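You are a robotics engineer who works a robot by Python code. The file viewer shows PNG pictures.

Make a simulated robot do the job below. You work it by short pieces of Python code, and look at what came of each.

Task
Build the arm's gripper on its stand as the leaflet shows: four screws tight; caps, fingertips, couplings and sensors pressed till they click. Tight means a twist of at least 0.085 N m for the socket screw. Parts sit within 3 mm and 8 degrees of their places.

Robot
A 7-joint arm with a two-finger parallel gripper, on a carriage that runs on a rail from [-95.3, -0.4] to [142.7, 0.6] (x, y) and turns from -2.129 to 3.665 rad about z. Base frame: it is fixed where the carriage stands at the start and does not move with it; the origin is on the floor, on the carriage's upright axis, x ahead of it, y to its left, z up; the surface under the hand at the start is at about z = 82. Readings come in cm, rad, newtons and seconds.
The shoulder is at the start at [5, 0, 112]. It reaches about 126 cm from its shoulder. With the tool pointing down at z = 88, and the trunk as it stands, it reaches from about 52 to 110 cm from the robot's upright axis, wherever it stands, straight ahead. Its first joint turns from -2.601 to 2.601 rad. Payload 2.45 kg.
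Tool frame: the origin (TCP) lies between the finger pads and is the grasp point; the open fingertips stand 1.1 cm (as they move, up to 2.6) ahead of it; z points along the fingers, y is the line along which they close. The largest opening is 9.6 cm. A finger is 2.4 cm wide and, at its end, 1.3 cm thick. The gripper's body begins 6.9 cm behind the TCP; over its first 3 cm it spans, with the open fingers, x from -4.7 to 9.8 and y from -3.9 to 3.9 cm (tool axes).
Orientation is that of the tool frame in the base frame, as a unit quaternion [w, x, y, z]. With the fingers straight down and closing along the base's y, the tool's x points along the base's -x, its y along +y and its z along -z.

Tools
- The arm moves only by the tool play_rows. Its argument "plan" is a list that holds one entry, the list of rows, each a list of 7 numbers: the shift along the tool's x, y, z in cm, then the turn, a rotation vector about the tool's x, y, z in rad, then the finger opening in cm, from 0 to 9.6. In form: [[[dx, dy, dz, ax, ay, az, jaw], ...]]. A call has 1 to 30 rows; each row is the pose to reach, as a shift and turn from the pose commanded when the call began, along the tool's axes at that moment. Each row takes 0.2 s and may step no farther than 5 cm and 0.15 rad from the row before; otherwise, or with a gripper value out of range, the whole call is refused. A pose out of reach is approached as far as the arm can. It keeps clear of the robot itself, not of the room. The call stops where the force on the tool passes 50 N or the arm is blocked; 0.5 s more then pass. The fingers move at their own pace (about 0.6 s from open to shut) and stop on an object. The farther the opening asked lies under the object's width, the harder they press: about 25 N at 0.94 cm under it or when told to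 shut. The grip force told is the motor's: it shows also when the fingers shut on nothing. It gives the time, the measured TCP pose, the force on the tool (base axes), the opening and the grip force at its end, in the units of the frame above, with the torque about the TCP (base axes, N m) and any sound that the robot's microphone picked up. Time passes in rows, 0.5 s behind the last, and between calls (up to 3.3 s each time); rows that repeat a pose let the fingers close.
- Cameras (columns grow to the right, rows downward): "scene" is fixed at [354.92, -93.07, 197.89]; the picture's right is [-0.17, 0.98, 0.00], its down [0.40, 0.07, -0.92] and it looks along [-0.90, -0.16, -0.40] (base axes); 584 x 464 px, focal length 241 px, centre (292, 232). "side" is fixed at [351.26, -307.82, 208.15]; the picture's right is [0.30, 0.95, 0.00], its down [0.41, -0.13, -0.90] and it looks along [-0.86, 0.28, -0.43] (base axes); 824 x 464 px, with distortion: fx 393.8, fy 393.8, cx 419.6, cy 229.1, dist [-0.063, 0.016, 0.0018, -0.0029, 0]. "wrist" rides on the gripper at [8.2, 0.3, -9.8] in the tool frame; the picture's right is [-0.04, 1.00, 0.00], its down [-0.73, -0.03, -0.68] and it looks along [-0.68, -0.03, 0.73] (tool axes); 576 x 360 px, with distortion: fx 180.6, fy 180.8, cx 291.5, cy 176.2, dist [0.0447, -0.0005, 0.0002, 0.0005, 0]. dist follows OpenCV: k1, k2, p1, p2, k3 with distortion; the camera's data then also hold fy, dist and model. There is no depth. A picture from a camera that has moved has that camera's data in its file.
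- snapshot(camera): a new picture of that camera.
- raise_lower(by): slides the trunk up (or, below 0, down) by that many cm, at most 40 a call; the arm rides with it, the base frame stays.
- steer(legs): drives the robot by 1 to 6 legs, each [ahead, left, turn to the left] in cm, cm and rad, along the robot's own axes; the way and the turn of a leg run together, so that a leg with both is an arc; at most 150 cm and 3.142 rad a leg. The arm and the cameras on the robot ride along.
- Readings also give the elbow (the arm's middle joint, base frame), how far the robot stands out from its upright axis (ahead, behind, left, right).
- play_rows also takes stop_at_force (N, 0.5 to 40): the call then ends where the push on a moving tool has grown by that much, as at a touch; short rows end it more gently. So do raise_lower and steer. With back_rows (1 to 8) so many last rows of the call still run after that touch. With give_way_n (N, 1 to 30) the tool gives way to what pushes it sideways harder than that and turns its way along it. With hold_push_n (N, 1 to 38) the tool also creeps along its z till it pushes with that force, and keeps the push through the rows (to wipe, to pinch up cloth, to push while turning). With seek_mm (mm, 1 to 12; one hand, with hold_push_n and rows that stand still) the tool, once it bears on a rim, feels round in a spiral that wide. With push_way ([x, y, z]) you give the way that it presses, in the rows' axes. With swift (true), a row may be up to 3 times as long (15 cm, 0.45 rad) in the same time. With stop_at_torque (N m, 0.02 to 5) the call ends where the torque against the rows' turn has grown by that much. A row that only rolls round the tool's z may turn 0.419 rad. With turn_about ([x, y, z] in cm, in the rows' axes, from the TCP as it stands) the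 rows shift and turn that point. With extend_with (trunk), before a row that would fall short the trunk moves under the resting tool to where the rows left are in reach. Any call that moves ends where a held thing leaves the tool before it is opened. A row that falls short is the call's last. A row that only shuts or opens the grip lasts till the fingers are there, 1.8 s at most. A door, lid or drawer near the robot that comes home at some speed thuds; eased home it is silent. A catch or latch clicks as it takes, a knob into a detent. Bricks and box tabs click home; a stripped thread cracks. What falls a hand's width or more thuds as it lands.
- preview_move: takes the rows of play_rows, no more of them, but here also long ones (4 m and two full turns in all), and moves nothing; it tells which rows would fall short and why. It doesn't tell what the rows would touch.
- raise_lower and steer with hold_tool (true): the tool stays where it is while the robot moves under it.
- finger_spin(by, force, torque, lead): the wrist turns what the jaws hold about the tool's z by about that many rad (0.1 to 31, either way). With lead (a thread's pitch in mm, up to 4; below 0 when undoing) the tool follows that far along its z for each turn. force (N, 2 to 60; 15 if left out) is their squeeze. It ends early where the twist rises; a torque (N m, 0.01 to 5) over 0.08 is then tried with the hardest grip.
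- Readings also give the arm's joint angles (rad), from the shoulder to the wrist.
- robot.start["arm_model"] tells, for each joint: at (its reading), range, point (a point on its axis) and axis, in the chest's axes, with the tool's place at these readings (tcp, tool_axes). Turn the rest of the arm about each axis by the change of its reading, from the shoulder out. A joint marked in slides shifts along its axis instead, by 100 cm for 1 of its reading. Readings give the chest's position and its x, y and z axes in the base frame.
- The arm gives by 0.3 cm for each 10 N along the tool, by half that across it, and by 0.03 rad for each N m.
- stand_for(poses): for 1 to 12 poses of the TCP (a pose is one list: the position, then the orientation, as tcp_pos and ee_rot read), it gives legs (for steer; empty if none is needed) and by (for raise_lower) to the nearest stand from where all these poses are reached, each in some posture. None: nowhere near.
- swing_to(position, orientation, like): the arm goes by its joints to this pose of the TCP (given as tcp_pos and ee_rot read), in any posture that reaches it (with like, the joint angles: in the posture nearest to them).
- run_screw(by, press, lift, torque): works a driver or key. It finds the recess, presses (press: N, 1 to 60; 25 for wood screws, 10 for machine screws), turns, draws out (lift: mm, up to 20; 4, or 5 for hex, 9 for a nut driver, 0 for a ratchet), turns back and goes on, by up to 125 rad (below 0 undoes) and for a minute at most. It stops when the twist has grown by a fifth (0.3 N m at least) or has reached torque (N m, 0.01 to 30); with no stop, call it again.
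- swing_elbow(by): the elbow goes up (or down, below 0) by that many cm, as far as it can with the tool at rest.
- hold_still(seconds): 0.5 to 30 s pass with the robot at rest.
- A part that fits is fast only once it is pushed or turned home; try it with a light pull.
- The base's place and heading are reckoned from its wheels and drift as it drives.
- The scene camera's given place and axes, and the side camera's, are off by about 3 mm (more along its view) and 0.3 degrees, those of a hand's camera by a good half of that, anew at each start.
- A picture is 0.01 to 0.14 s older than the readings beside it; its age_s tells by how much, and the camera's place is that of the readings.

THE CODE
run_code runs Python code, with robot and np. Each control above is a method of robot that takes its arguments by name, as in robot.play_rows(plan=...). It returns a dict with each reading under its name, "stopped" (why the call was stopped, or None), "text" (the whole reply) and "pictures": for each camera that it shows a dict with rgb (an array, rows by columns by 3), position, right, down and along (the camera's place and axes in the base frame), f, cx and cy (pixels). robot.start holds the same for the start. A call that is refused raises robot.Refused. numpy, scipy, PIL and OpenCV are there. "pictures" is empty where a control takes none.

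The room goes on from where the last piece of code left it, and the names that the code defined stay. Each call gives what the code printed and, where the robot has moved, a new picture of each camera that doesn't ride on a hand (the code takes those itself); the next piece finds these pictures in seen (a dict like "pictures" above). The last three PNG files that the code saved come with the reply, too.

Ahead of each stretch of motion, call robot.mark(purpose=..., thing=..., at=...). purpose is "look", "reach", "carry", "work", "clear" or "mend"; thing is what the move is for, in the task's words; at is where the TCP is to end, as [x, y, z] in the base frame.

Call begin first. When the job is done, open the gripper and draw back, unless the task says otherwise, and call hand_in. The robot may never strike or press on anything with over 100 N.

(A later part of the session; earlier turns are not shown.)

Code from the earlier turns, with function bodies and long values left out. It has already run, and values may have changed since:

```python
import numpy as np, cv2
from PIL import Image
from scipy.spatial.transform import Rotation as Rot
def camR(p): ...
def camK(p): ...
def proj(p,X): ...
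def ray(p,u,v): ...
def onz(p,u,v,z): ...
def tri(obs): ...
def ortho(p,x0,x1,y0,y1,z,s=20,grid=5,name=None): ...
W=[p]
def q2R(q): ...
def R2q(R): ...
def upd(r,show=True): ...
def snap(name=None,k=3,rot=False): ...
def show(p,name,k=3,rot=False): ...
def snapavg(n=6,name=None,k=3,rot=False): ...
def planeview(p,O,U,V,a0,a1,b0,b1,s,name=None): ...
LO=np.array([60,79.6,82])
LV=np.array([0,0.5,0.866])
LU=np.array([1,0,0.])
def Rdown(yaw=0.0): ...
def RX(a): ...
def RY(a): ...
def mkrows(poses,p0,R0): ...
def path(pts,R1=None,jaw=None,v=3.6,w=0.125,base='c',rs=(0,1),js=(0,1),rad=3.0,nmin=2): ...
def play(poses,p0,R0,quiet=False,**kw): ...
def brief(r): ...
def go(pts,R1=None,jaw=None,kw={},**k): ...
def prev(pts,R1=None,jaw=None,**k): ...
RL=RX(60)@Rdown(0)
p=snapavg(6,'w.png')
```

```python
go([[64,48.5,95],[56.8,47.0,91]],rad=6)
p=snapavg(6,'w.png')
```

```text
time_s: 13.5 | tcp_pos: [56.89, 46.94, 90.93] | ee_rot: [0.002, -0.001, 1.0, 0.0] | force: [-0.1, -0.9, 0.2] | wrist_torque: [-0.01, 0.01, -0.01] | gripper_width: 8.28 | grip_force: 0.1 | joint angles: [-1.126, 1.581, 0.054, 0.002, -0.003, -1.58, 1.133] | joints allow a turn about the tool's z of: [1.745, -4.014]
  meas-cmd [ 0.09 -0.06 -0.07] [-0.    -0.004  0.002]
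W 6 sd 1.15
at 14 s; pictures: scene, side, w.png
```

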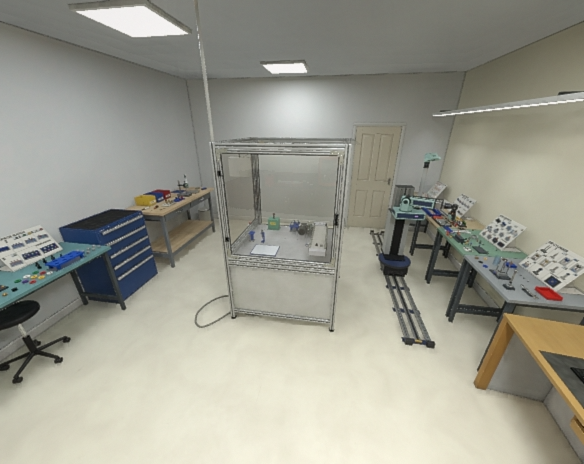

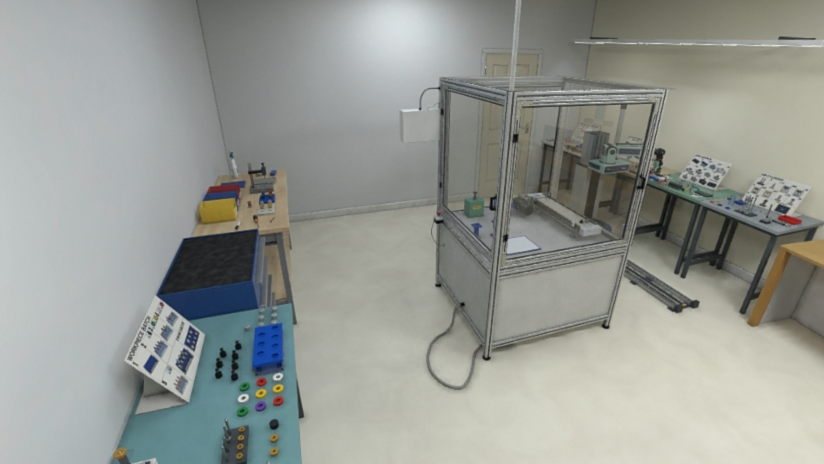

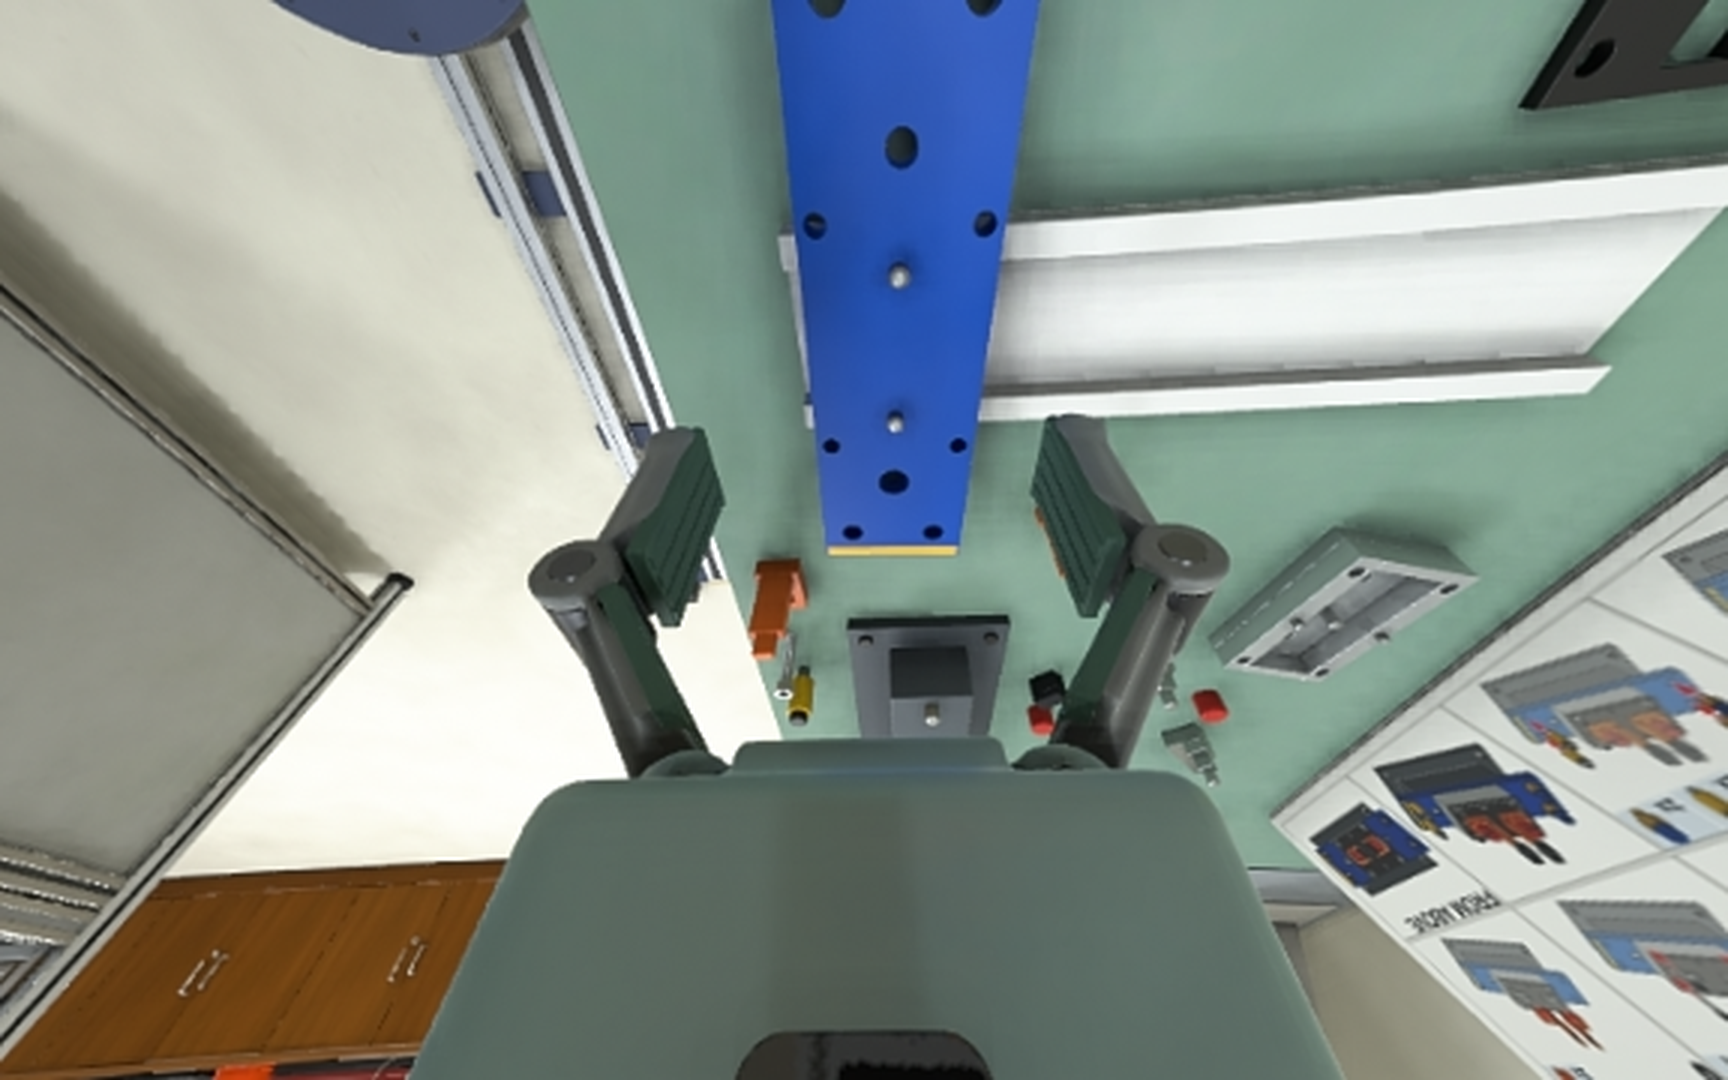

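```python
from scipy.optimize import least_squares
from scipy.ndimage import map_coordinates, gaussian_filter
def crop(p,u0,v0,u1,v1,k=10,marks=(),lines=(),gain=None,step=10):
    M=np.array([[k,0,(-u0+.5)*k-.5],[0,k,(-v0+.5)*k-.5]],float)
    im=cv2.warpAffine(p['rgb'],M,(int((u1-u0)*k),int((v1-v0)*k)),flags=cv2.INTER_CUBIC)
    if gain: im=(255*(im/255.)**gain).astype(np.uint8)
    T=lambda q:(int(round(((q[0]-u0+.5)*k-.5)*16)),int(round(((q[1]-v0+.5)*k-.5)*16)))
    for u in range(int(np.ceil(u0/step)*step),int(u1),step):
        c=T((u,0))[0]//16; cv2.line(im,(c,0),(c,8),(255,255,0),1); cv2.putText(im,str(u),(c-10,20),0,.4,(255,255,0),1)
    for v in range(int(np.ceil(v0/step)*step),int(v1),step):
        c=T((0,v))[1]//16; cv2.line(im,(0,c),(8,c),(255,255,0),1); cv2.putText(im,str(v),(10,c+4),0,.4,(255,255,0),1)
    for q in marks:
        if np.all(np.isfinite(q)): cv2.circle(im,T(q),28,(255,0,255),-1,cv2.LINE_AA,4)
    for i,L in enumerate(lines):
        col=(255,0,255)
        if isinstance(L,tuple): L,col=L
        L=[T(q) for q in L if np.all(np.isfinite(q))]
        if len(L)>1: cv2.polylines(im,[np.array(L,np.int32)],False,col,1,cv2.LINE_AA,4)
    return im
def save(ims,name,cols=None):
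    if not isinstance(ims,list): ims=[ims]
    cols=cols or len(ims); h=max(i.shape[0] for i in ims);w=max(i.shape[1] for i in ims)
    if cols==len(ims):
        out=np.concatenate([np.pad(i,((0,h-i.shape[0]),(0,4),(0,0))) for i in ims],1)
    else:
        out=np.zeros(((h+4)*int(np.ceil(len(ims)/cols)),(w+4)*cols,3),np.uint8)
        for n,i in enumerate(ims): out[(n//cols)*(h+4):(n//cols)*(h+4)+i.shape[0],(n%cols)*(w+4):(n%cols)*(w+4)+i.shape[1]]=i
    Image.fromarray(out).save(name)
def samp(p,uv):
    if 'fl' not in p: p['fl']=[__import__('scipy.ndimage').ndimage.spline_filter(p['rgb'][...,c].astype(float),3) for c in range(3)]
    return np.stack([map_coordinates(f,[uv[...,1],uv[...,0]],order=3,prefilter=False,mode='nearest') for f in p['fl']],-1)
def edge(p,uv,n,sr):
    t=np.arange(-sr-.5,sr+.51,.125); I=samp(p,uv[:,None,:]+t[None,:,None]*n[:,None,:])
    g=np.linalg.norm(I[:,8:]-I[:,:-8],axis=-1); tt=t[4:-4]
    i=np.argmax(g*(1-.3*(tt/sr)**2),1); 
    for _ in range(4):
        l=np.clip(i-1,0,len(tt)-1);r_=np.clip(i+1,0,len(tt)-1);a=np.arange(len(i))
        i=np.where(g[a,l]>g[a,i],l,np.where(g[a,r_]>g[a,i],r_,i))
    ok=(i>0)&(i<len(tt)-1)
    return tt[i],g[np.arange(len(i)),i]*ok
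def blob(p,u,v,r,sr=None):
    c=np.array([u,v],float); th=np.linspace(0,2*np.pi,40,endpoint=False); n=np.c_[np.cos(th),np.sin(th)]
    B=np.c_[np.ones(40),np.cos(th),np.sin(th),np.cos(2*th),np.sin(2*th)]; rr=np.full(40,float(r))
    for it in range(5):
        s=(sr or max(1.5,.5*r)) if it<2 else 1.2
        t,g=edge(p,c+n*rr[:,None],n,s); m=rr+t
        f=least_squares(lambda x:(B@x-m)*(g>6),[r,0,0,0,0],loss='soft_l1',f_scale=.15).x
        c=c+f[1:3]; rr=B[:,[0,3,4]]@f[[0,3,4]]
    return c,f[0]
OBS={}
def ob(name,i,u,v,r=None,s=1.):
    c=np.array([u,v],float)
    if r: c,rr=blob(W[i],u,v,r)
    OBS.setdefault(name,{})[i]=(c,s); return c
def ob3(name,i,U,V,r=None,s=1.): return ob(name,i,(U+.5)/3-.5,(V+.5)/3-.5,r and r/3,s)
for nm,U,V,r in [('pl_s',901,147,18),('pl_b',893,481,13),('pl_mf',814,226,12),('pl_mr',985,224,12),('pl_pf',831,445,8),('pl_pr',957,444,8),('pl_yf',852,532,8),('pl_yr',932,532,8),('ho_1',1356,572,6),('ho_2',1448,589,7),('ho_3',1244,661,6),('ho_4',1321,673,6),('st_1',866,639,6),('st_2',990,636,6),('cv_3',1595,58,18)]: ob3(nm,6,U,V,r)
for nm,U,V,r in [('pl_s',696,419,6),('pl_b',728,535,7),('pl_mr',736,440,5),('pl_pr',753,519,4),('pl_yf',713,558,5),('pl_yr',754,558,5),('pl_cf',658,381,7),('pl_cr',713,381,7),('cv_3',946,392,4),('cv_4',1020,390,4)]: ob3(nm,0,U,V,r)
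for nm,U,V,r in [('pl_b',550,12,16),('pl_yf',538,96,11),('pl_yr',617,99,11),('ho_1',1027,174,7),('ho_2',1114,199,7),('ho_3',974,319,5),('ho_4',1048,338,5),('ho_l',1054,208,6),('ho_r',1016,300,6),('st_1',628,309,7),('st_2',747,307,7),('st_4',784,492,5),('rk1',844,596,4),('rk2',846,620,4),('rk3',849,642,4),('rk4',851,662,4),('rk6',892,619,4),('rk8',893,662,4)]: ob3(nm,2,U,V,r)
for nm,U,V,r in [('ho_3',1286,95,12),('ho_4',1415,131,12),('ho_r',1361,59,12),('st_1',644,97,15),('st_2',857,88,14),('st_3',739,450,7),('st_4',874,446,7),('rk1',939,601,6),('rk2',938,634,5),('rk3',936,663,5),('rk4',934,689,5),('rk6',1001,633,5),('rk8',991,688,4)]: ob3(nm,5,U,V,r)
for nm,o in OBS.items():
    if len(o)>1:
        X,e=tri([(W[i],*c) for i,(c,s) in o.items()]); print(nm,list(o),X.round(2),e)
for i in (0,2,5,6):
    p=W[i]; print(p['Rt'].T@(p['position']-p['tcp']),(camR(p)@p['Rt']).round(4).tolist())
```

```text
pl_s [6, 0] [51.21 47.78 83.96] [[-0.6, -0.68], [0.26, 0.22]]
pl_b [6, 0, 2] [61.86 47.43 83.82] [[-0.4, -0.44], [0.3, 0.25], [-0.26, -0.19]]
pl_mr [6, 0] [52.96 50.05 83.99] [[-0.47, -0.73], [0.23, 0.28]]
pl_pr [6, 0] [60.06 49.82 84.05] [[-0.23, -0.66], [0.12, 0.33]]
pl_yf [6, 0, 2] [64.56 45.64 83.87] [[-0.28, 0.15], [0.31, -0.07], [-0.4, -0.15]]
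pl_yr [6, 0, 2] [64.65 49.05 83.82] [[-0.41, -0.17], [0.35, 0.14], [-0.34, -0.24]]
ho_1 [6, 2] [68.01 68.   83.69] [[-0.02, 0.02], [0.04, -0.04]]
ho_2 [6, 2] [69.24 72.48 83.71] [[0.27, -0.08], [-0.14, 0.15]]
ho_3 [6, 2, 5] [74.93 66.05 83.67] [[0.14, -0.09], [-0.25, -0.11], [0.25, 0.45]]
ho_4 [6, 2, 5] [76.17 70.56 83.67] [[-0.09, -0.1], [-0.19, -0.16], [0.57, 0.38]]
st_1 [6, 2, 5] [74.19 45.7  82.54] [[0.1, 0.0], [-0.26, -0.22], [0.23, 0.47]]
st_2 [6, 2, 5] [74.16 52.75 82.57] [[0.04, 0.01], [-0.26, -0.24], [0.33, 0.53]]
cv_3 [6, 0] [50.68 64.08 82.71] [[-0.19, -1.37], [0.2, 0.45]]
ho_r [2, 5] [74.38 68.64 82.44] [[-0.08, -0.2], [0.13, 0.41]]
st_4 [2, 5] [88.03 52.78 82.83] [[-0.15, -0.31], [0.23, 0.48]]
rk1 [2, 5] [100.52  56.62  82.67] [[0.02, -0.19], [-0.01, 0.29]]
rk2 [2, 5] [104.09  56.63  82.73] [[0.03, -0.13], [-0.02, 0.2]]
rk3 [2, 5] [107.6   56.64  82.79] [[0.06, -0.21], [-0.06, 0.32]]
rk4 [2, 5] [111.62  56.66  82.54] [[0.04, -0.1], [-0.03, 0.16]]
rk6 [2, 5] [104.27  61.11  82.56] [[0.02, -0.08], [-0.0, 0.13]]
rk8 [2, 5] [111.09  61.03  82.83] [[0.03, -0.06], [-0.01, 0.11]]
[ 8.07958772  0.09386041 -9.68386041] [[-0.0385, 0.9993, -0.0013], [-0.7325, -0.029, -0.6801], [-0.6797, -0.0252, 0.733]]
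[ 8.10734052  0.36486936 -9.8       ] [[-0.0397, 0.9992, 0.0011], [-0.733, -0.0284, -0.6796], [-0.679, -0.0277, 0.7335]]
[ 8.1105787   0.32626058 -9.71252116] [[-0.0383, 0.9992, 0.0002], [-0.7333, -0.0279, -0.6794], [-0.6789, -0.0262, 0.7337]]
[ 8.0904189   0.32622042 -9.75244084] [[-0.0406, 0.9992, -0.0015], [-0.7331, -0.0309, -0.6794], [-0.6789, -0.0266, 0.7337]]
at 14 s; pictures: none, as the robot has not moved
```

```python
for i in range(4):
    r=robot.snapshot(camera="wrist"); p=r['pictures']['wrist']; print(r['text'],r['taken'],p['position'],p['right'],p['along'])
print(W[6]['position'],W[6]['right'],W[6]['along'])
print(W[1]['position'],W[1]['right'],W[1]['along'],W[2]['position'])
for i in range(7):
    p=W[i]; print(i,(p['Rt'].T@(p['position']-p['tcp'])).round(2),(camR(p)@p['Rt']).round(4).tolist())
print([m for m in dir(robot) if not m.startswith('_')])
```

```text
taken  [ 48.76  47.25 100.65] [0.0386 0.9993 0.0017] [ 0.6819 -0.0252 -0.731 ]
taken  [ 48.76  47.25 100.65] [0.0386 0.9993 0.0017] [ 0.6819 -0.0252 -0.731 ]
taken  [ 48.76  47.25 100.65] [0.0386 0.9993 0.0017] [ 0.6819 -0.0252 -0.731 ]
taken  [ 48.76  47.25 100.65] [0.0386 0.9993 0.0017] [ 0.6819 -0.0252 -0.731 ]
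[ 48.76  47.25 100.65] [0.0386 0.9993 0.0017] [ 0.6819 -0.0252 -0.731 ]
[ 62.12  60.8  115.29] [ 0.0317  0.9995 -0.0011] [ 0.6792 -0.0223 -0.7335] [ 62.12  60.8  115.29]
0 [ 8.08  0.09 -9.68] [[-0.0385, 0.9993, -0.0013], [-0.7325, -0.029, -0.6801], [-0.6797, -0.0252, 0.733]]
1 [ 8.11  0.36 -9.8 ] [[-0.0397, 0.9992, 0.0011], [-0.733, -0.0284, -0.6796], [-0.679, -0.0277, 0.7335]]
2 [ 8.11  0.36 -9.8 ] [[-0.0397, 0.9992, 0.0011], [-0.733, -0.0284, -0.6796], [-0.679, -0.0277, 0.7335]]
3 [ 8.04  0.2  -9.89] [[-0.0411, 0.9991, -0.002], [-0.7332, -0.0315, -0.6793], [-0.6787, -0.0265, 0.7339]]
4 [ 8.03  0.23 -9.98] [[-0.0418, 0.9991, -0.0013], [-0.7327, -0.0316, -0.6799], [-0.6792, -0.0275, 0.7334]]
5 [ 8.11  0.33 -9.71] [[-0.0383, 0.9992, 0.0002], [-0.7333, -0.0279, -0.6794], [-0.6789, -0.0262, 0.7337]]
6 [ 8.09  0.33 -9.75] [[-0.0406, 0.9992, -0.0015], [-0.7331, -0.0309, -0.6794], [-0.6789, -0.0266, 0.7337]]
['Refused', 'start']
at 14 s; pictures: none, as the robot has not moved
```

```python
from scipy.sparse import lil_matrix
def orthon(R):
    U,_,Vt=np.linalg.svd(R); return U@Vt
RC0=orthon(np.array([[-0.0400,0.9992,-0.0006],[-0.7330,-0.0297,-0.6795],[-0.6790,-0.0267,0.7336]]))  # camera axes (rows) in tool frame
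TC0=np.array([8.08,0.28,-9.80])
for p in W: p.setdefault('pos0',np.array(p['position'],float)); p.setdefault('R0',orthon(camR(p)))
CAL=dict(x=np.zeros(6),mix=0.0)
def rawpose(p,mix=None):
    mix=CAL['mix'] if mix is None else mix
    p.setdefault('pos0',np.array(p['position'],float)); p.setdefault('R0',orthon(camR(p)))
    Ra=p['R0'].T@RC0; ta=p['pos0']-Ra@TC0
    R=Rot.from_rotvec(mix*Rot.from_matrix(p['Rt']@Ra.T).as_rotvec()).as_matrix()@Ra
    return ta+mix*(p['tcp']-ta),R
def campose(p,x,d,mix=None):
    t,R=rawpose(p,mix); R=Rot.from_rotvec(d[3:]).as_matrix()@R; t=t+d[:3]
    Rc=RC0@Rot.from_rotvec(x[3:]).as_matrix().T@R.T
    return t+R@(TC0+x[:3]),Rc,t,R
def setcam(p,d=None):
    d=p.get('d',np.zeros(6)) if d is None else d; p['d']=d
    c,Rc,t,R=campose(p,CAL['x'],d); p.update(position=c,right=Rc[0],down=Rc[1],along=Rc[2],T=t,TR=R)
PT={}
def BA(mix=0.,sp=.04,sr=.001,spx=.15,apply=False,verbose=True,xprior=None,extra=None):
    names=[n for n,o in OBS.items() if len(o)>1]; views=sorted({i for n in names for i in OBS[n]})
    X0=np.array([tri([(W[i],*c) for i,(c,s) in OBS[n].items()])[0] for n in names])
    byv={i:[(k,*OBS[n][i]) for k,n in enumerate(names) if i in OBS[n]] for i in views}
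    byv={i:(np.array([a[0] for a in l]),np.array([a[1] for a in l]),np.array([a[2] for a in l])) for i,l in byv.items()}
    xp,xs=xprior or (np.zeros(6),np.array([.18]*3+[.003]*3))
    def res(z,split=False):
        x=z[:6];D=z[6:6+6*len(views)].reshape(-1,6);X=z[6+6*len(views):].reshape(-1,3);out=[];e={}
        for i,d in zip(views,D):
            c,Rc,_,_=campose(W[i],x,d,mix); q=dict(W[i]);q.update(position=c,right=Rc[0],down=Rc[1],along=Rc[2])
            k,uv,s=byv[i]; e[i]=proj(q,X[k])-uv; r_=(e[i]/(spx*s[:,None])).ravel(); out.append(r_/(1+(r_/2.5)**2)**.25)
        for i,d in zip(views,D): out.append(d/([.5,.5,sp,sr,sr,.01] if i==0 else [sp]*3+[sr]*3))
        out.append((x-xp)/xs)
        if extra: out.append(extra(x,dict(zip(names,X))))
        return (e,D,X) if split else np.concatenate(out)
    f=least_squares(res,np.r_[np.zeros(6+6*len(views)),X0.ravel()],x_scale='jac',max_nfev=30)
    e,D,X=res(f.x,True); cov=np.linalg.inv(f.jac.T@f.jac); sd=np.sqrt(np.diag(cov))
    print('mix',mix,'cost',round(2*f.cost,1),'dof',len(f.fun)-len(f.x),'x',f.x[:6].round(4),'sd',sd[:6].round(4))
    if verbose:
        for i,d in zip(views,D):
            j=np.argmax(np.abs(e[i]).max(1)); print(i,d[:3].round(3),d[3:].round(4),'rms',np.sqrt((e[i]**2).mean()).round(2),names[byv[i][0][j]],e[i][j].round(2))
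    if apply:
        CAL['x']=f.x[:6];CAL['mix']=mix
        for i,d in zip(views,D): W[i]['d']=d
        for p in W: setcam(p)
        PT.update(zip(names,X))
    return dict(zip(names,X))
for m in (0,.5,1): P=BA(m)
P=BA(0,apply=True,verbose=False)
for n,x in P.items(): print(n,x.round(2))
```

```text
mix 0 cost 21.7 dof 35 x [0.0001 0.0011 0.0016 0.0006 0.001  0.0006] sd [0.18   0.18   0.18   0.0022 0.0019 0.0019]
0 [0.14  0.156 0.007] [ 0.0002  0.     -0.0028] rms 0.12 pl_yf [ 0.02 -0.33]
2 [-0.011 -0.022 -0.027] [-0.0001  0.0004 -0.0009] rms 0.05 rk3 [ 0.03 -0.13]
5 [0.021 0.017 0.026] [ 0.0001 -0.0004  0.0003] rms 0.04 rk3 [-0.02  0.09]
6 [-0.011  0.004 -0.006] [-0.0003  0.0001  0.0006] rms 0.06 ho_3 [ 0.15 -0.01]
mix 0.5 cost 20.1 dof 35 x [0.0018 0.0013 0.0015 0.0013 0.0007 0.0006] sd [0.18   0.18   0.18   0.0022 0.0019 0.0019]
0 [0.133 0.088 0.005] [ 0.0001  0.     -0.0021] rms 0.12 pl_yf [ 0.03 -0.34]
2 [-0.015 -0.021 -0.007] [-0.0001  0.0003 -0.0009] rms 0.05 st_4 [-0.05 -0.13]
5 [0.016 0.013 0.008] [-0.     -0.0003  0.0005] rms 0.04 rk3 [-0.02  0.09]
6 [-0.003  0.007 -0.006] [-0.0002 -0.      0.0003] rms 0.06 ho_4 [-0.15  0.01]
mix 1 cost 20.6 dof 35 x [0.0034 0.0019 0.0015 0.0021 0.0004 0.0007] sd [0.18   0.18   0.18   0.0022 0.0019 0.0019]
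0 [0.126 0.019 0.003] [ 0.0001  0.0001 -0.0015] rms 0.12 pl_yf [ 0.03 -0.35]
2 [-0.018 -0.019  0.013] [-0.0002  0.0002 -0.0008] rms 0.06 st_4 [-0.06 -0.14]
5 [ 0.011  0.009 -0.01 ] [-0.0002 -0.0002  0.0007] rms 0.04 st_4 [0.04 0.08]
6 [ 0.006  0.01  -0.006] [-0.     -0.0001  0.    ] rms 0.06 ho_4 [-0.15  0.02]
mix 0 cost 21.7 dof 35 x [0.0001 0.0011 0.0016 0.0006 0.001  0.0006] sd [0.18   0.18   0.18   0.0022 0.0019 0.0019]
pl_s [51.23 47.81 83.92]
pl_b [61.81 47.46 83.9 ]
pl_mr [53.   50.1  83.92]
pl_pr [60.18 49.85 83.93]
pl_yf [64.5  45.66 83.88]
pl_yr [64.6  49.07 83.87]
ho_1 [67.96 67.96 83.67]
ho_2 [69.2  72.44 83.67]
ho_3 [74.91 66.04 83.63]
ho_4 [76.15 70.55 83.62]
st_1 [74.16 45.67 82.5 ]
st_2 [74.13 52.73 82.53]
cv_3 [50.72 64.15 82.68]
ho_r [74.35 68.59 82.47]
st_4 [87.91 52.76 82.91]
rk1 [100.05  56.57  83.  ]
rk2 [103.52  56.58  83.1 ]
rk3 [106.93  56.59  83.18]
rk4 [110.84  56.6   82.96]
rk6 [103.78  61.    82.87]
rk8 [110.43  60.91  83.18]
at 14 s; pictures: none, as the robot has not moved
```

```python
P=BA(.5,sp=.03,sr=.0007,apply=True,verbose=False)
def tl(p,X): return p['T']+np.asarray(X,float)@p['TR'].T
def padlines(p,w,tip,ln=4.3):
    return [proj(p,tl(p,[[1.2,s*w/2,tip],[-1.2,s*w/2,tip],[-1.2,s*w/2,tip-ln],[1.2,s*w/2,tip-ln],[1.2,s*w/2,tip]])) for s in(-1,1)]
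save([crop(W[2],185,135,245,225,12,gain=.6),crop(W[2],345,135,405,225,12,gain=.6)],'a.png')
save([crop(W[6],195,130,255,220,12,gain=.6),crop(W[6],335,130,395,220,12,gain=.6)],'b.png')
print(padlines(W[2],9.62,1.1),padlines(W[6],8.28,1.6))
```

```text
mix 0.5 cost 21.7 dof 35 x [0.0025 0.0022 0.0024 0.0016 0.0009 0.0008] sd [0.18   0.18   0.18   0.002  0.0017 0.0016]
[array([[223.44224953, 144.92840925],
       [232.49958635, 170.66490984],
       [215.54151462, 216.30219962],
       [200.78008134, 189.80149462],
       [223.44224953, 144.92840925]]), array([[361.47138395, 140.11726125],
       [354.50790323, 166.94835653],
       [372.93376095, 212.70425094],
       [385.26774251, 184.74507922],
       [361.47138395, 140.11726125]])] [array([[234.57887121, 140.83824324],
       [242.16546014, 166.39856571],
       [228.49623945, 209.36853526],
       [216.41623655, 182.74528565],
       [234.57887121, 140.83824324]]), array([[349.85367685, 136.74774301],
       [344.40539893, 163.21528716],
       [359.22766837, 206.23430645],
       [368.73946473, 178.40266949],
       [349.85367685, 136.74774301]])]
at 14 s; pictures: a.png, b.png
```

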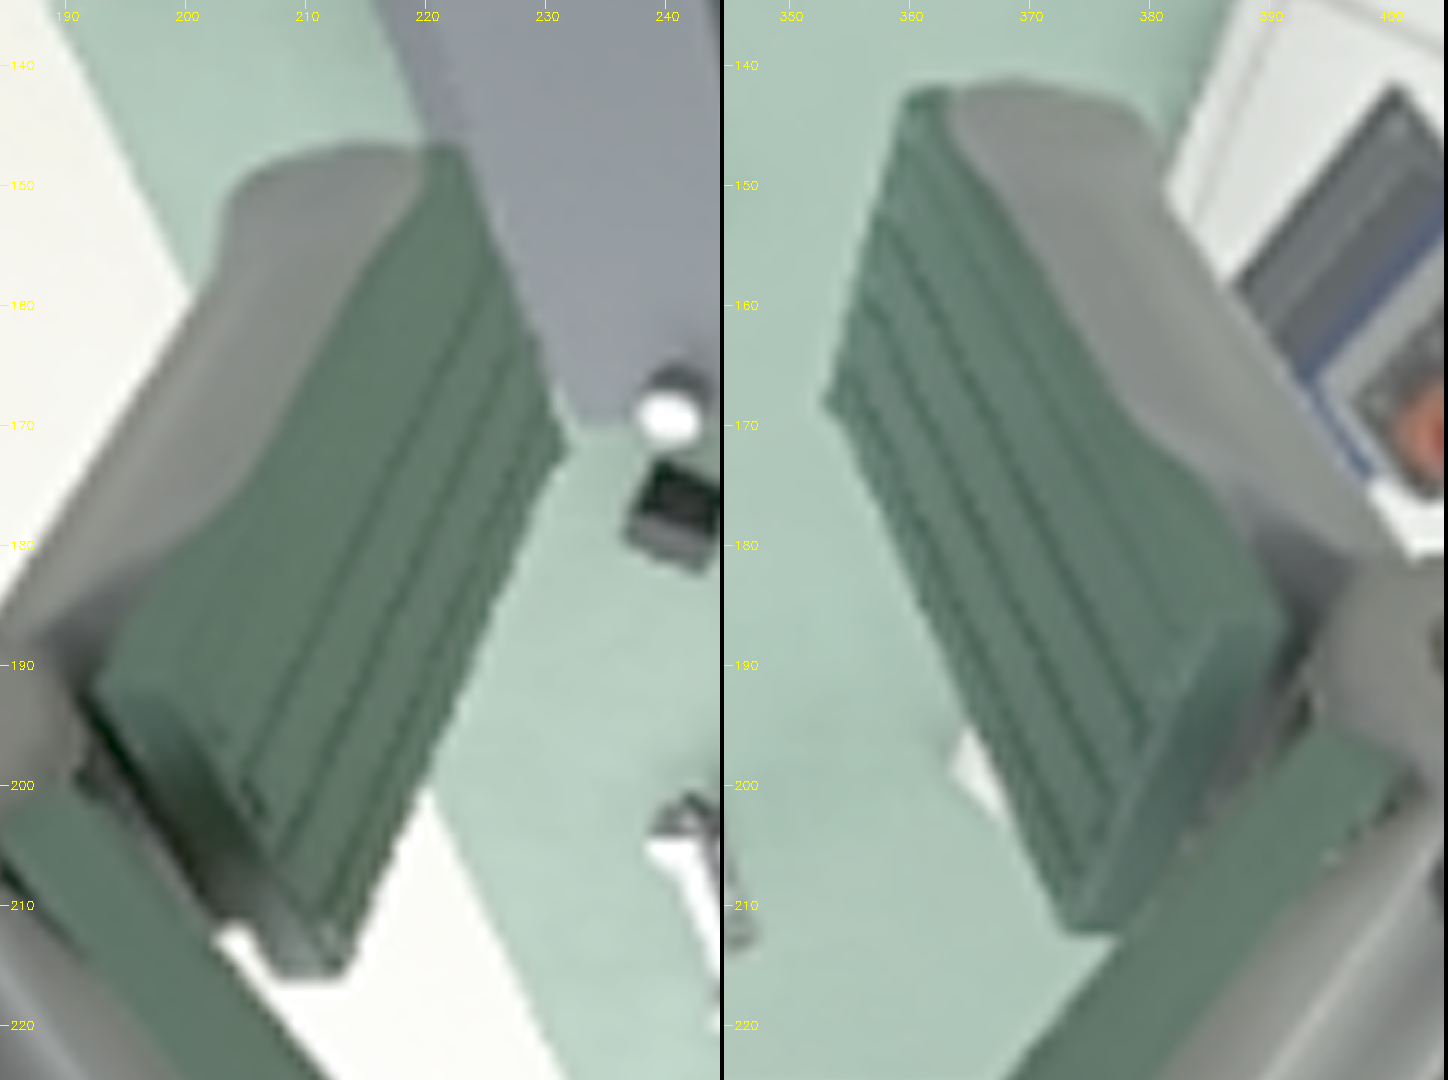

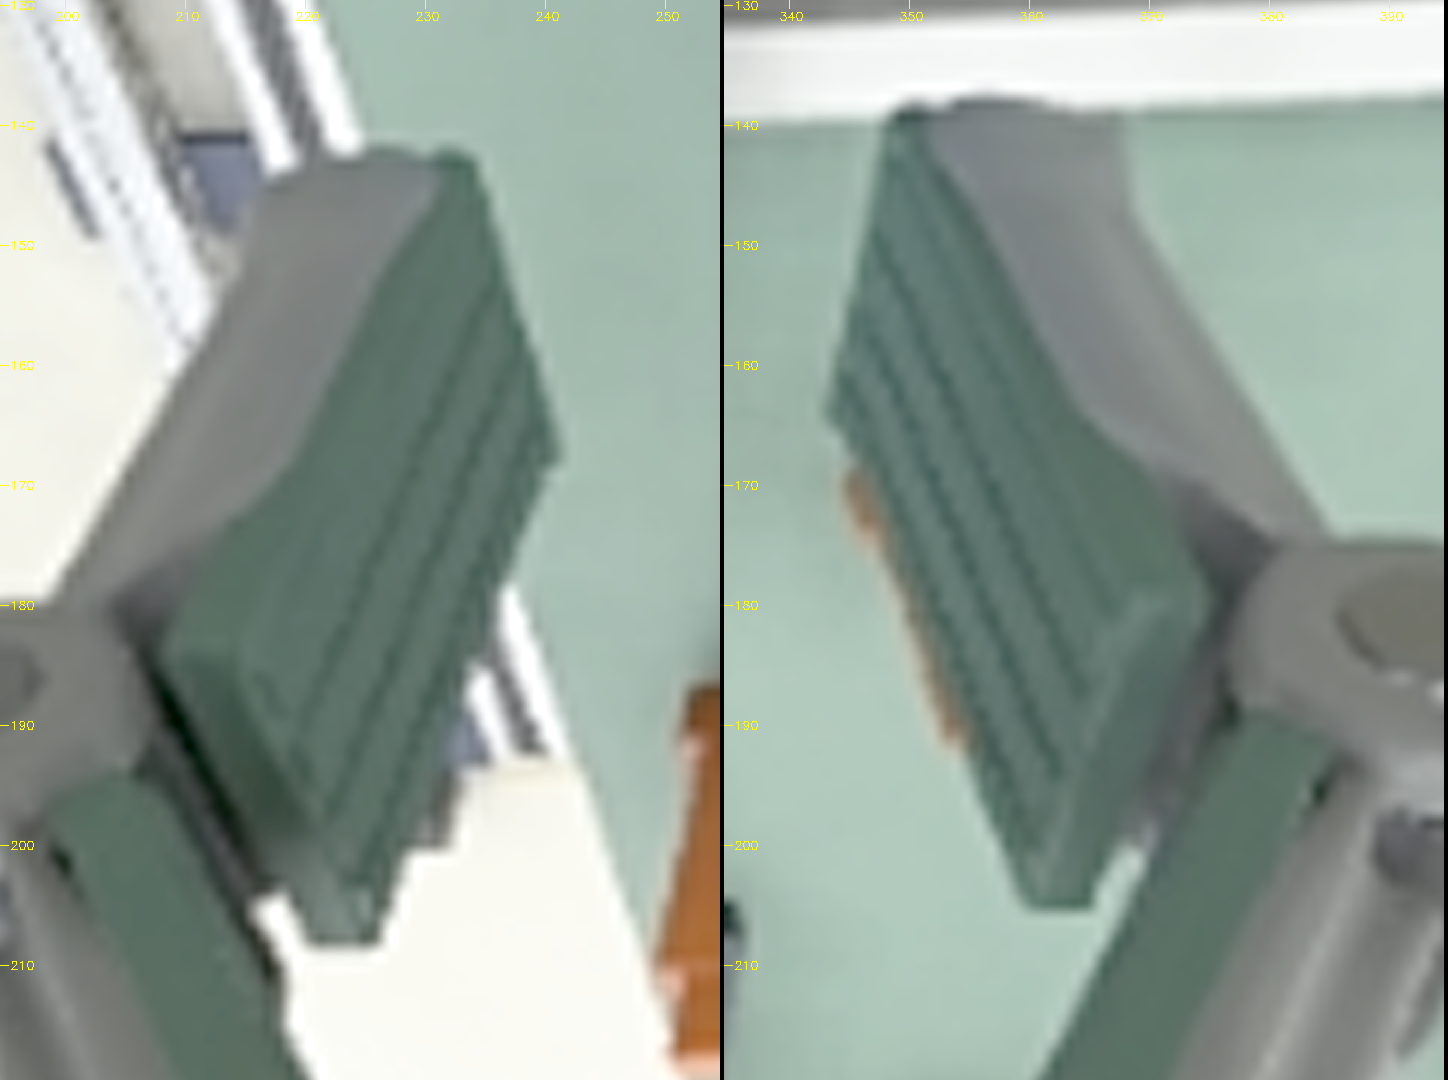

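```python
PADS={9.62:[(223.0,146.4),(232.2,172.2),(213.4,216.2),(359.6,141.8),(352.8,168.3),(372.8,212.5)],
      8.28:[(233.8,142.2),(241.5,167.8),(226.0,208.3),(348.3,138.2),(343.0,164.2),(360.0,205.3)]}
def toolcam(x=None):
    x=CAL['x'] if x is None else x
    q=dict(W[2]); Rc=RC0@Rot.from_rotvec(x[3:]).as_matrix().T; q.update(position=TC0+x[:3],right=Rc[0],down=Rc[1],along=Rc[2]); return q
def padres(z):
    x=z[:6];hw,ln,dw=z[6:9];q=toolcam(x);out=[]
    for (w,uv),tip in zip(PADS.items(),z[9:]):
        X=[[a,s*(w+dw)/2,b] for s in(-1,1) for a,b in((hw,tip),(-hw,tip),(-hw,tip-ln))]
        out.append((proj(q,X)-uv).ravel()/.3)
    out.append((x-np.r_[.12,0,0,CAL['x'][3:]])/([.18]*3+[.0018]*3)); out.append([(z[9]-1.1)/.04,dw/.05,(hw-1.2)/.03])
    return np.concatenate(out)
f=least_squares(padres,np.r_[np.zeros(6),1.2,4.3,0,1.1,1.6]);print(f.x.round(4),np.sqrt(np.diag(np.linalg.inv(f.jac.T@f.jac))).round(4));print((f.fun[:24]*.3).round(2))
```

```text
[ 2.9900e-02  6.4600e-02 -2.6300e-02  4.0000e-04  6.9000e-03  7.0000e-04
  1.1641e+00  4.2514e+00  6.2800e-02  1.1013e+00  1.6342e+00] [0.0438 0.0246 0.0671 0.0014 0.0017 0.0014 0.0097 0.0276 0.044  0.0391
 0.0428]
[-0.6   0.27 -0.96 -0.69  0.74  0.22  0.81  0.02  1.05 -0.6  -0.83  0.14
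 -0.18  0.14 -0.48 -0.81  1.25  0.81  0.49  0.02  0.68 -0.47 -1.81  0.52]
at 14 s; pictures: none, as the robot has not moved
```

```python
def padres(z):
    x=z[:6];hw,ln,dw,lean=z[6:10];q=toolcam(x);out=[]
    for (w,uv),tip in zip(PADS.items(),z[10:]):
        X=[[a,s*((w+dw)/2+l),b] for s in(-1,1) for a,b,l in((hw,tip,0),(-hw,tip,0),(-hw,tip-ln,lean))]
        out.append((proj(q,X)-uv).ravel()/.3)
    out.append((x-np.r_[.12,0,0,CAL['x'][3:]])/([.18]*3+[.0018]*3)); out.append([(z[10]-1.1)/.04,dw/.08,(hw-1.2)/.03])
    return np.concatenate(out)
f=least_squares(padres,np.r_[np.zeros(6),1.2,4.3,0,0,1.1,1.6]);np.set_printoptions(suppress=True,linewidth=160);print(f.x.round(4),np.sqrt(np.diag(np.linalg.inv(f.jac.T@f.jac))).round(4));print((f.fun[:24]*.3).round(2))
```

```text
[ 0.194   0.0758 -0.0573  0.0009  0.0007  0.0009  1.217   4.1852  0.0443  0.1759  1.1028  1.6458] [0.059  0.0252 0.0819 0.0014 0.0018 0.0014 0.0118 0.0342 0.0607 0.0149 0.0392 0.0433]
[-0.05  0.17 -0.12 -0.06 -0.28 -0.19  0.17 -0.01  0.21  0.12  0.26 -0.29  0.3  -0.03  0.24 -0.25  0.03  0.4  -0.08 -0.1  -0.03  0.17 -0.53  0.08]
at 14 s; pictures: none, as the robot has not moved
```

```python
XP=(f.x[:6].copy(),np.array([.06,.025,.08,.002,.002,.002]))
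P=BA(.5,sp=.03,sr=.0007,apply=True,verbose=False,xprior=XP)
def seg(a,b,n=14,m=.08):
    t=np.linspace(m,1-m,n)[:,None]; return np.array(a,float)*(1-t)+np.array(b,float)*t
def circ(c,r,a0=0,a1=360,n=20):
    t=np.radians(np.linspace(a0,a1,n)); return np.array(c,float)+r*np.c_[np.cos(t),np.sin(t),0*t]
def rect(l,w,z,cx=0,cy=0,sides='LRFB',n=14,m=.08):
    a,b=l/2,w/2;E=dict(L=((-a,-b),(-a,b)),R=((a,-b),(a,b)),F=((-a,-b),(a,-b)),B=((-a,b),(a,b)))
    return [seg([E[s][0][0]+cx,E[s][0][1]+cy,z],[E[s][1][0]+cx,E[s][1][1]+cy,z],n,m) for s in sides]
def RZ(a): return Rot.from_euler('z',a,degrees=True).as_matrix()
def place(Ls,x,y,z,yaw): return [L@RZ(yaw).T+[x,y,z] for L in Ls]
def unplace(X,x,y,z,yaw): return (np.array(X)-[x,y,z])@RZ(yaw)
def sil(cam,c,r,z0,z1,n=6,r1=None):
    d=np.array(c[:2])-np.array(cam[:2]);D=np.linalg.norm(d);d/=D;nrm=np.array([-d[1],d[0]]);r1=r if r1 is None else r1
    out=[]
    for s in(-1,1):
        e=-d*(r/D)+s*nrm*np.sqrt(max(1-(r/D)**2,0)); out.append(seg([*(np.array(c[:2])+r*e),z0],[*(np.array(c[:2])+r1*e),z1],n,.1))
    return out
def az(cam,c): return np.degrees(np.arctan2(c[1]-cam[1],c[0]-cam[0]))
def tipz(w): return 2.6-(5.45-np.sqrt(5.45**2-(w/2-1.05)**2))
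def handmask(p):
    if 'hm' in p: return p['hm']
    m=np.zeros((360,576),np.uint8); q=toolcam(); w=p['w']; t=tipz(w)
    cv2.fillPoly(m,[np.array([(135,360),(178,262),(212,256),(215,248),(243,245),(336,243),(365,246),(368,255),(400,256),(450,360)])],1)
    for s in(-1,1):
        B=lambda ys,zs,hx:[[a,s*y,z] for a in(-hx,hx) for y in ys for z in zs]
        for X in (B([w/2,w/2+1.4],[t,t-2],1.25)+B([w/2+.1,w/2+1.5],[t-4.3],1.25),B([w/2+.8,w/2+2.9],[t-3.6,t-5.4],1.6)+B([w/2+.3,w/2+1.4],[t-2],1.25),B([w/2+.2,w/2+2.7],[t-5],1.6)+B([1.,4.2],[-7],1.6)):
            cv2.fillConvexPoly(m,cv2.convexHull(np.round(proj(q,X)).astype(np.int32)),1)
    p['hm']=cv2.dilate(m,np.ones((3,3),np.uint8))>0; return p['hm']
def efit(model,par,free,views,srs=(3,2,1.5,1,1),gmin=5,prior=None,quiet=False,mask=True):
    par=dict(par); free=free.split() if isinstance(free,str) else free; par0=dict(par)
    cur=lambda z:{**par,**dict(zip(free,z))}
    z=np.array([par[k] for k in free],float)
    for sr in srs:
        M=[]
        for i in views:
            p=W[i];Ls=[proj(p,L) for L in model(cur(z),p,i)]
            uv=np.concatenate(Ls);t=np.concatenate([np.gradient(L,axis=0) for L in Ls]);t/=np.linalg.norm(t,axis=1)[:,None]+1e-12;n=np.c_[-t[:,1],t[:,0]]
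            ok=np.isfinite(uv).all(1)&np.isfinite(n).all(1);uv=np.nan_to_num(uv);n=np.nan_to_num(n)
            ok&=(uv[:,0]>2)&(uv[:,0]<573)&(uv[:,1]>2)&(uv[:,1]<357)
            if mask: ok&=~handmask(p)[np.clip(uv[:,1],0,359).astype(int),np.clip(uv[:,0],0,575).astype(int)]
            o,g=edge(p,uv,n,sr);M.append((uv+o[:,None]*n,n,ok*(g>gmin)*np.sqrt(np.minimum(g/25,1))))
        def res(z):
            out=[np.nan_to_num(((np.concatenate([proj(W[i],L) for L in model(cur(z),W[i],i)])-m)*n).sum(1))*w/.25 for i,(m,n,w) in zip(views,M)]
            out=[r_/(1+(r_/1.5)**2)**.3 for r_ in out]
            return np.concatenate(out+[np.array([(cur(z)[k]-par0[k])/s for k,s in (prior or {}).items()]),(z-z0)*.3])
        z0=z.copy(); f=least_squares(res,z,max_nfev=12); z=f.x
    sd=np.sqrt(np.diag(np.linalg.pinv(f.jac.T@f.jac))); nn=sum((w>0).sum() for _,_,w in M)
    if not quiet: print(' '.join('%s=%.3f(%.3f)'%(k,a,b) for k,a,b in zip(free,z,sd)),'| n',nn,'rms %.2f'%(.25*np.sqrt((f.fun**2).sum()/max(nn,1))))
    return cur(z)
def ov(model,par,i,k=None,pad=8,gain=.7,size=760,extra=()):
    p=W[i];Ls=[proj(p,L) for L in list(model(par,p,i))+list(extra)];uv=np.concatenate(Ls);uv=uv[np.isfinite(uv).all(1)]
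    u0,v0=np.maximum(np.floor(uv.min(0))-pad,0);u1,v1=np.minimum(np.ceil(uv.max(0))+pad,[576,360])
    k=k or min(22,size/max(u1-u0,v1-v0)); return crop(p,u0,v0,u1,v1,k,lines=Ls,gain=gain)
def m_stand(a,p,i):
    L=rect(a['l'],a['w'],a['h'])+rect(16,9,a['hb'],sides='LB')+[seg([-8,-4.5,a['hb']],[2,-4.5,a['hb']])]
    L+=[circ([sx*a['bx'],sy*a['by'],a['hb']+a['bh']],.38) for sx,sy in((-1,-1),(-1,1),(1,1))]
    return place(L,a['x'],a['y'],82,a['yaw'])
for n in ('st_1','st_2','st_4','pl_s','pl_b'): print(n,PT[n].round(2))
print(tri([(W[5],671/3,147/3),(W[2],642/3,345/3),(W[6],889/3,697/3)]),tri([(W[5],813/3,138/3),(W[2],721/3,344/3),(W[6],972/3,695/3)]),tri([(W[5],845/3,469/3),(W[2],756/3,508/3)]))
ST=dict(x=81.0,y=49.3,yaw=.2,l=12.4,w=4.2,h=3.6,hb=.5,bx=7,by=3.5,bh=.1)
ST=efit(m_stand,ST,'x y yaw l w h hb bx by bh',[2,5,6],srs=(4,3,2,1.5,1,1))
save([ov(m_stand,ST,5,size=1000),ov(m_stand,ST,2,size=1000)],'a.png')
```

```text
mix 0.5 cost 21.3 dof 35 x [ 0.1943  0.0759 -0.0568  0.0016  0.001   0.0009] sd [0.06   0.025  0.08   0.0016 0.0014 0.0013]
st_1 [73.96 45.7  82.6 ]
st_2 [73.95 52.75 82.62]
st_4 [87.76 52.76 82.94]
pl_s [51.05 47.85 84.  ]
pl_b [61.63 47.49 83.99]
(array([74.9230502 , 47.10874386, 85.57121443]), [[-0.02, 0.2], [-0.39, 0.1], [0.39, -0.24]]) (array([74.88936754, 51.51105358, 85.57254771]), [[0.71, 1.11], [-0.79, -0.32], [0.39, -0.15]]) (array([86.75413274, 51.52205232, 86.06631413]), [[-0.09, -0.21], [0.06, 0.13]])
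x=80.936(0.005) y=49.249(0.004) yaw=0.156(0.038) l=12.223(0.013) w=4.257(0.012) h=3.701(0.012) hb=0.495(0.012) bx=7.013(0.006) by=3.511(0.006) bh=0.012(0.016) | n 359 rms 0.24
at 14 s; pictures: a.png
```

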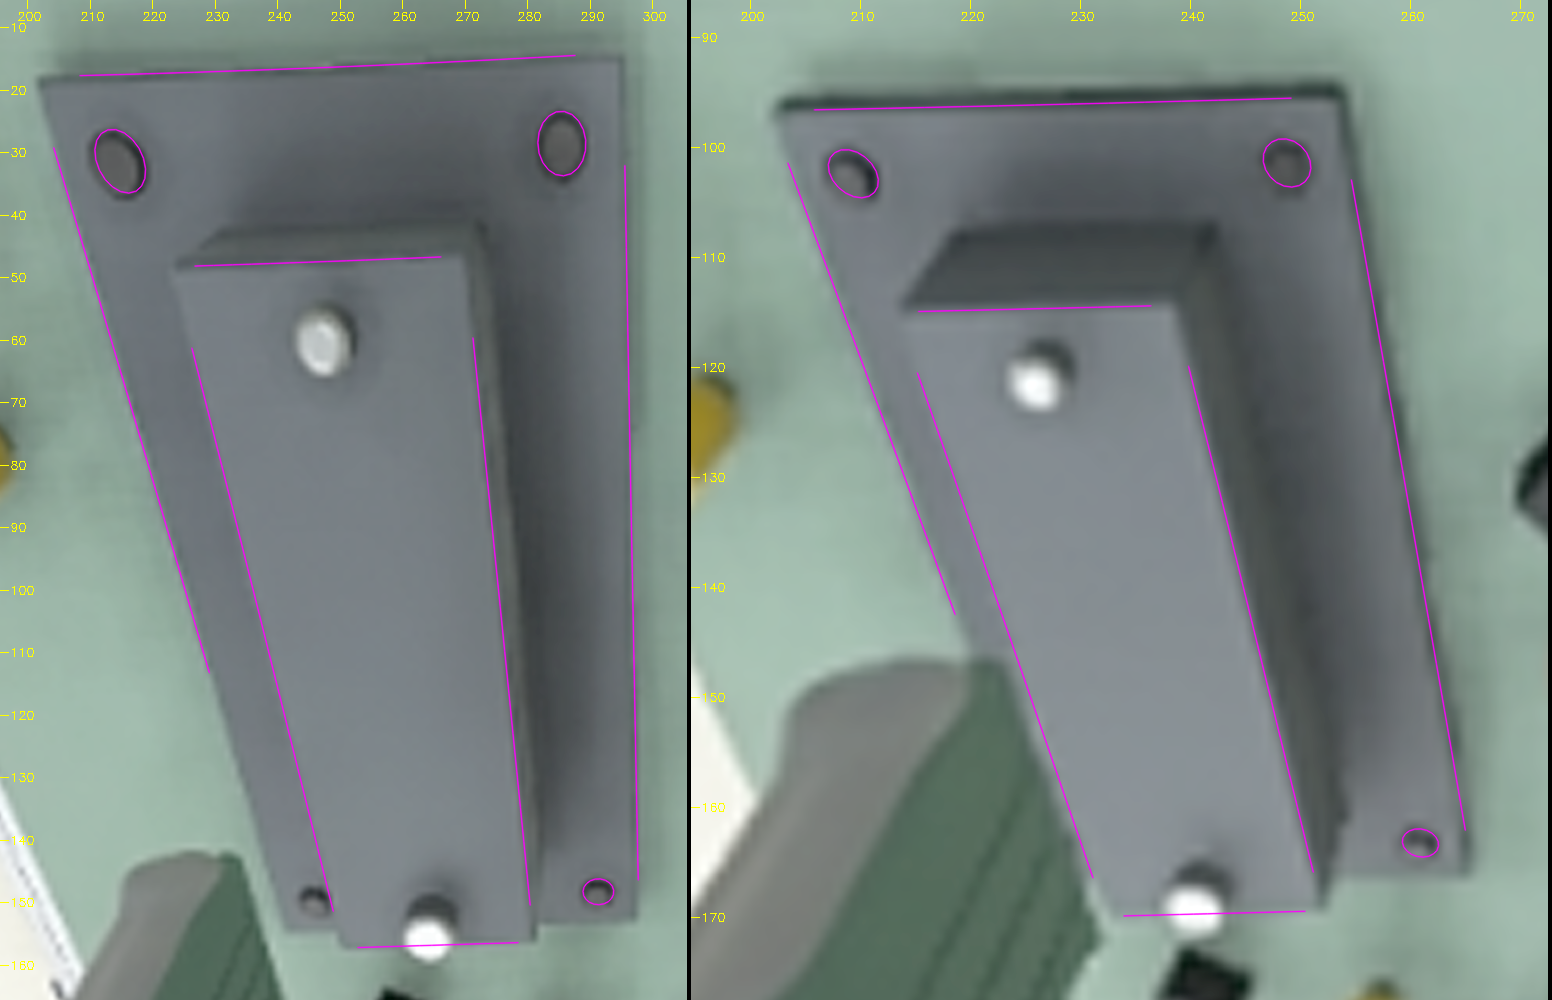

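```python
def m_pin(a,p,i):
    c=[a['x'],a['y']];A=az(p['position'],c)
    return sil(p['position'],c,a['r'],a['z0'],a['z1']-.12)+[circ([*c,a['z0']],a['r'],A+110,A+250,8),circ([*c,a['z1']],a['rt'],A-70,A+70,8)]
P1=efit(m_pin,dict(x=75.65,y=49.24,r=.35,z0=85.65,z1=86.35,rt=.28),'x y r z1',[2,5,6])
P2=efit(m_pin,dict(x=86.23,y=49.26,r=.42,z0=85.65,z1=86.35,rt=.35),'x y r z1',[2,5])
def m_plate(a,p,i):
    L=rect(18.8,a['w'],0,sides='FB',n=25)+[circ([-a['p'],0,0],a['rs']),circ([a['p'],0,0],a['rb'])]
    L+=[circ([sx*a['hx'],sy*a['hy'],0],a['rh']) for sx in(-1,1) for sy in(-1,1)]
    L+=[circ([sx*a['cx'],sy*a['cy'],0],a['rc']) for sx in(-1,1) for sy in(-1,1)]
    return place(L,a['x'],a['y'],a['z'],a['yaw'])
PL=dict(x=56.34,y=47.67,z=84.0,yaw=-1.9,w=5.85,p=5.3,rs=.38,rb=.45,hx=3.6,hy=2.35,rh=.27,cx=8,cy=1.7,rc=.38)
PL=efit(m_plate,PL,'x y yaw w p rs rb hx hy rh cx cy rc',[6])
save([ov(m_pin,P1,5,size=380),ov(m_pin,P2,5,size=380),ov(m_pin,P1,6,size=380),ov(m_pin,P1,2,size=380)],'a.png')
save([ov(m_plate,PL,6,size=1200),crop(W[2],150,0,230,55,10,gain=.7)],'b.png')
```

```text
x=75.821(0.008) y=49.105(0.008) r=0.254(0.006) z1=86.114(0.018) | n 67 rms 0.26
x=86.910(0.022) y=49.032(0.011) r=0.449(0.011) z1=85.975(0.038) | n 56 rms 0.27
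x=56.351(0.003) y=47.672(0.002) yaw=-1.921(0.025) w=5.810(0.007) p=5.299(0.005) rs=0.426(0.004) rb=0.578(0.008) hx=3.595(0.004) hy=2.335(0.004) rh=0.309(0.003) cx=7.976(0.006) cy=1.707(0.006) rc=0.398(0.005) | n 220 rms 0.12
at 14 s; pictures: a.png, b.png
```

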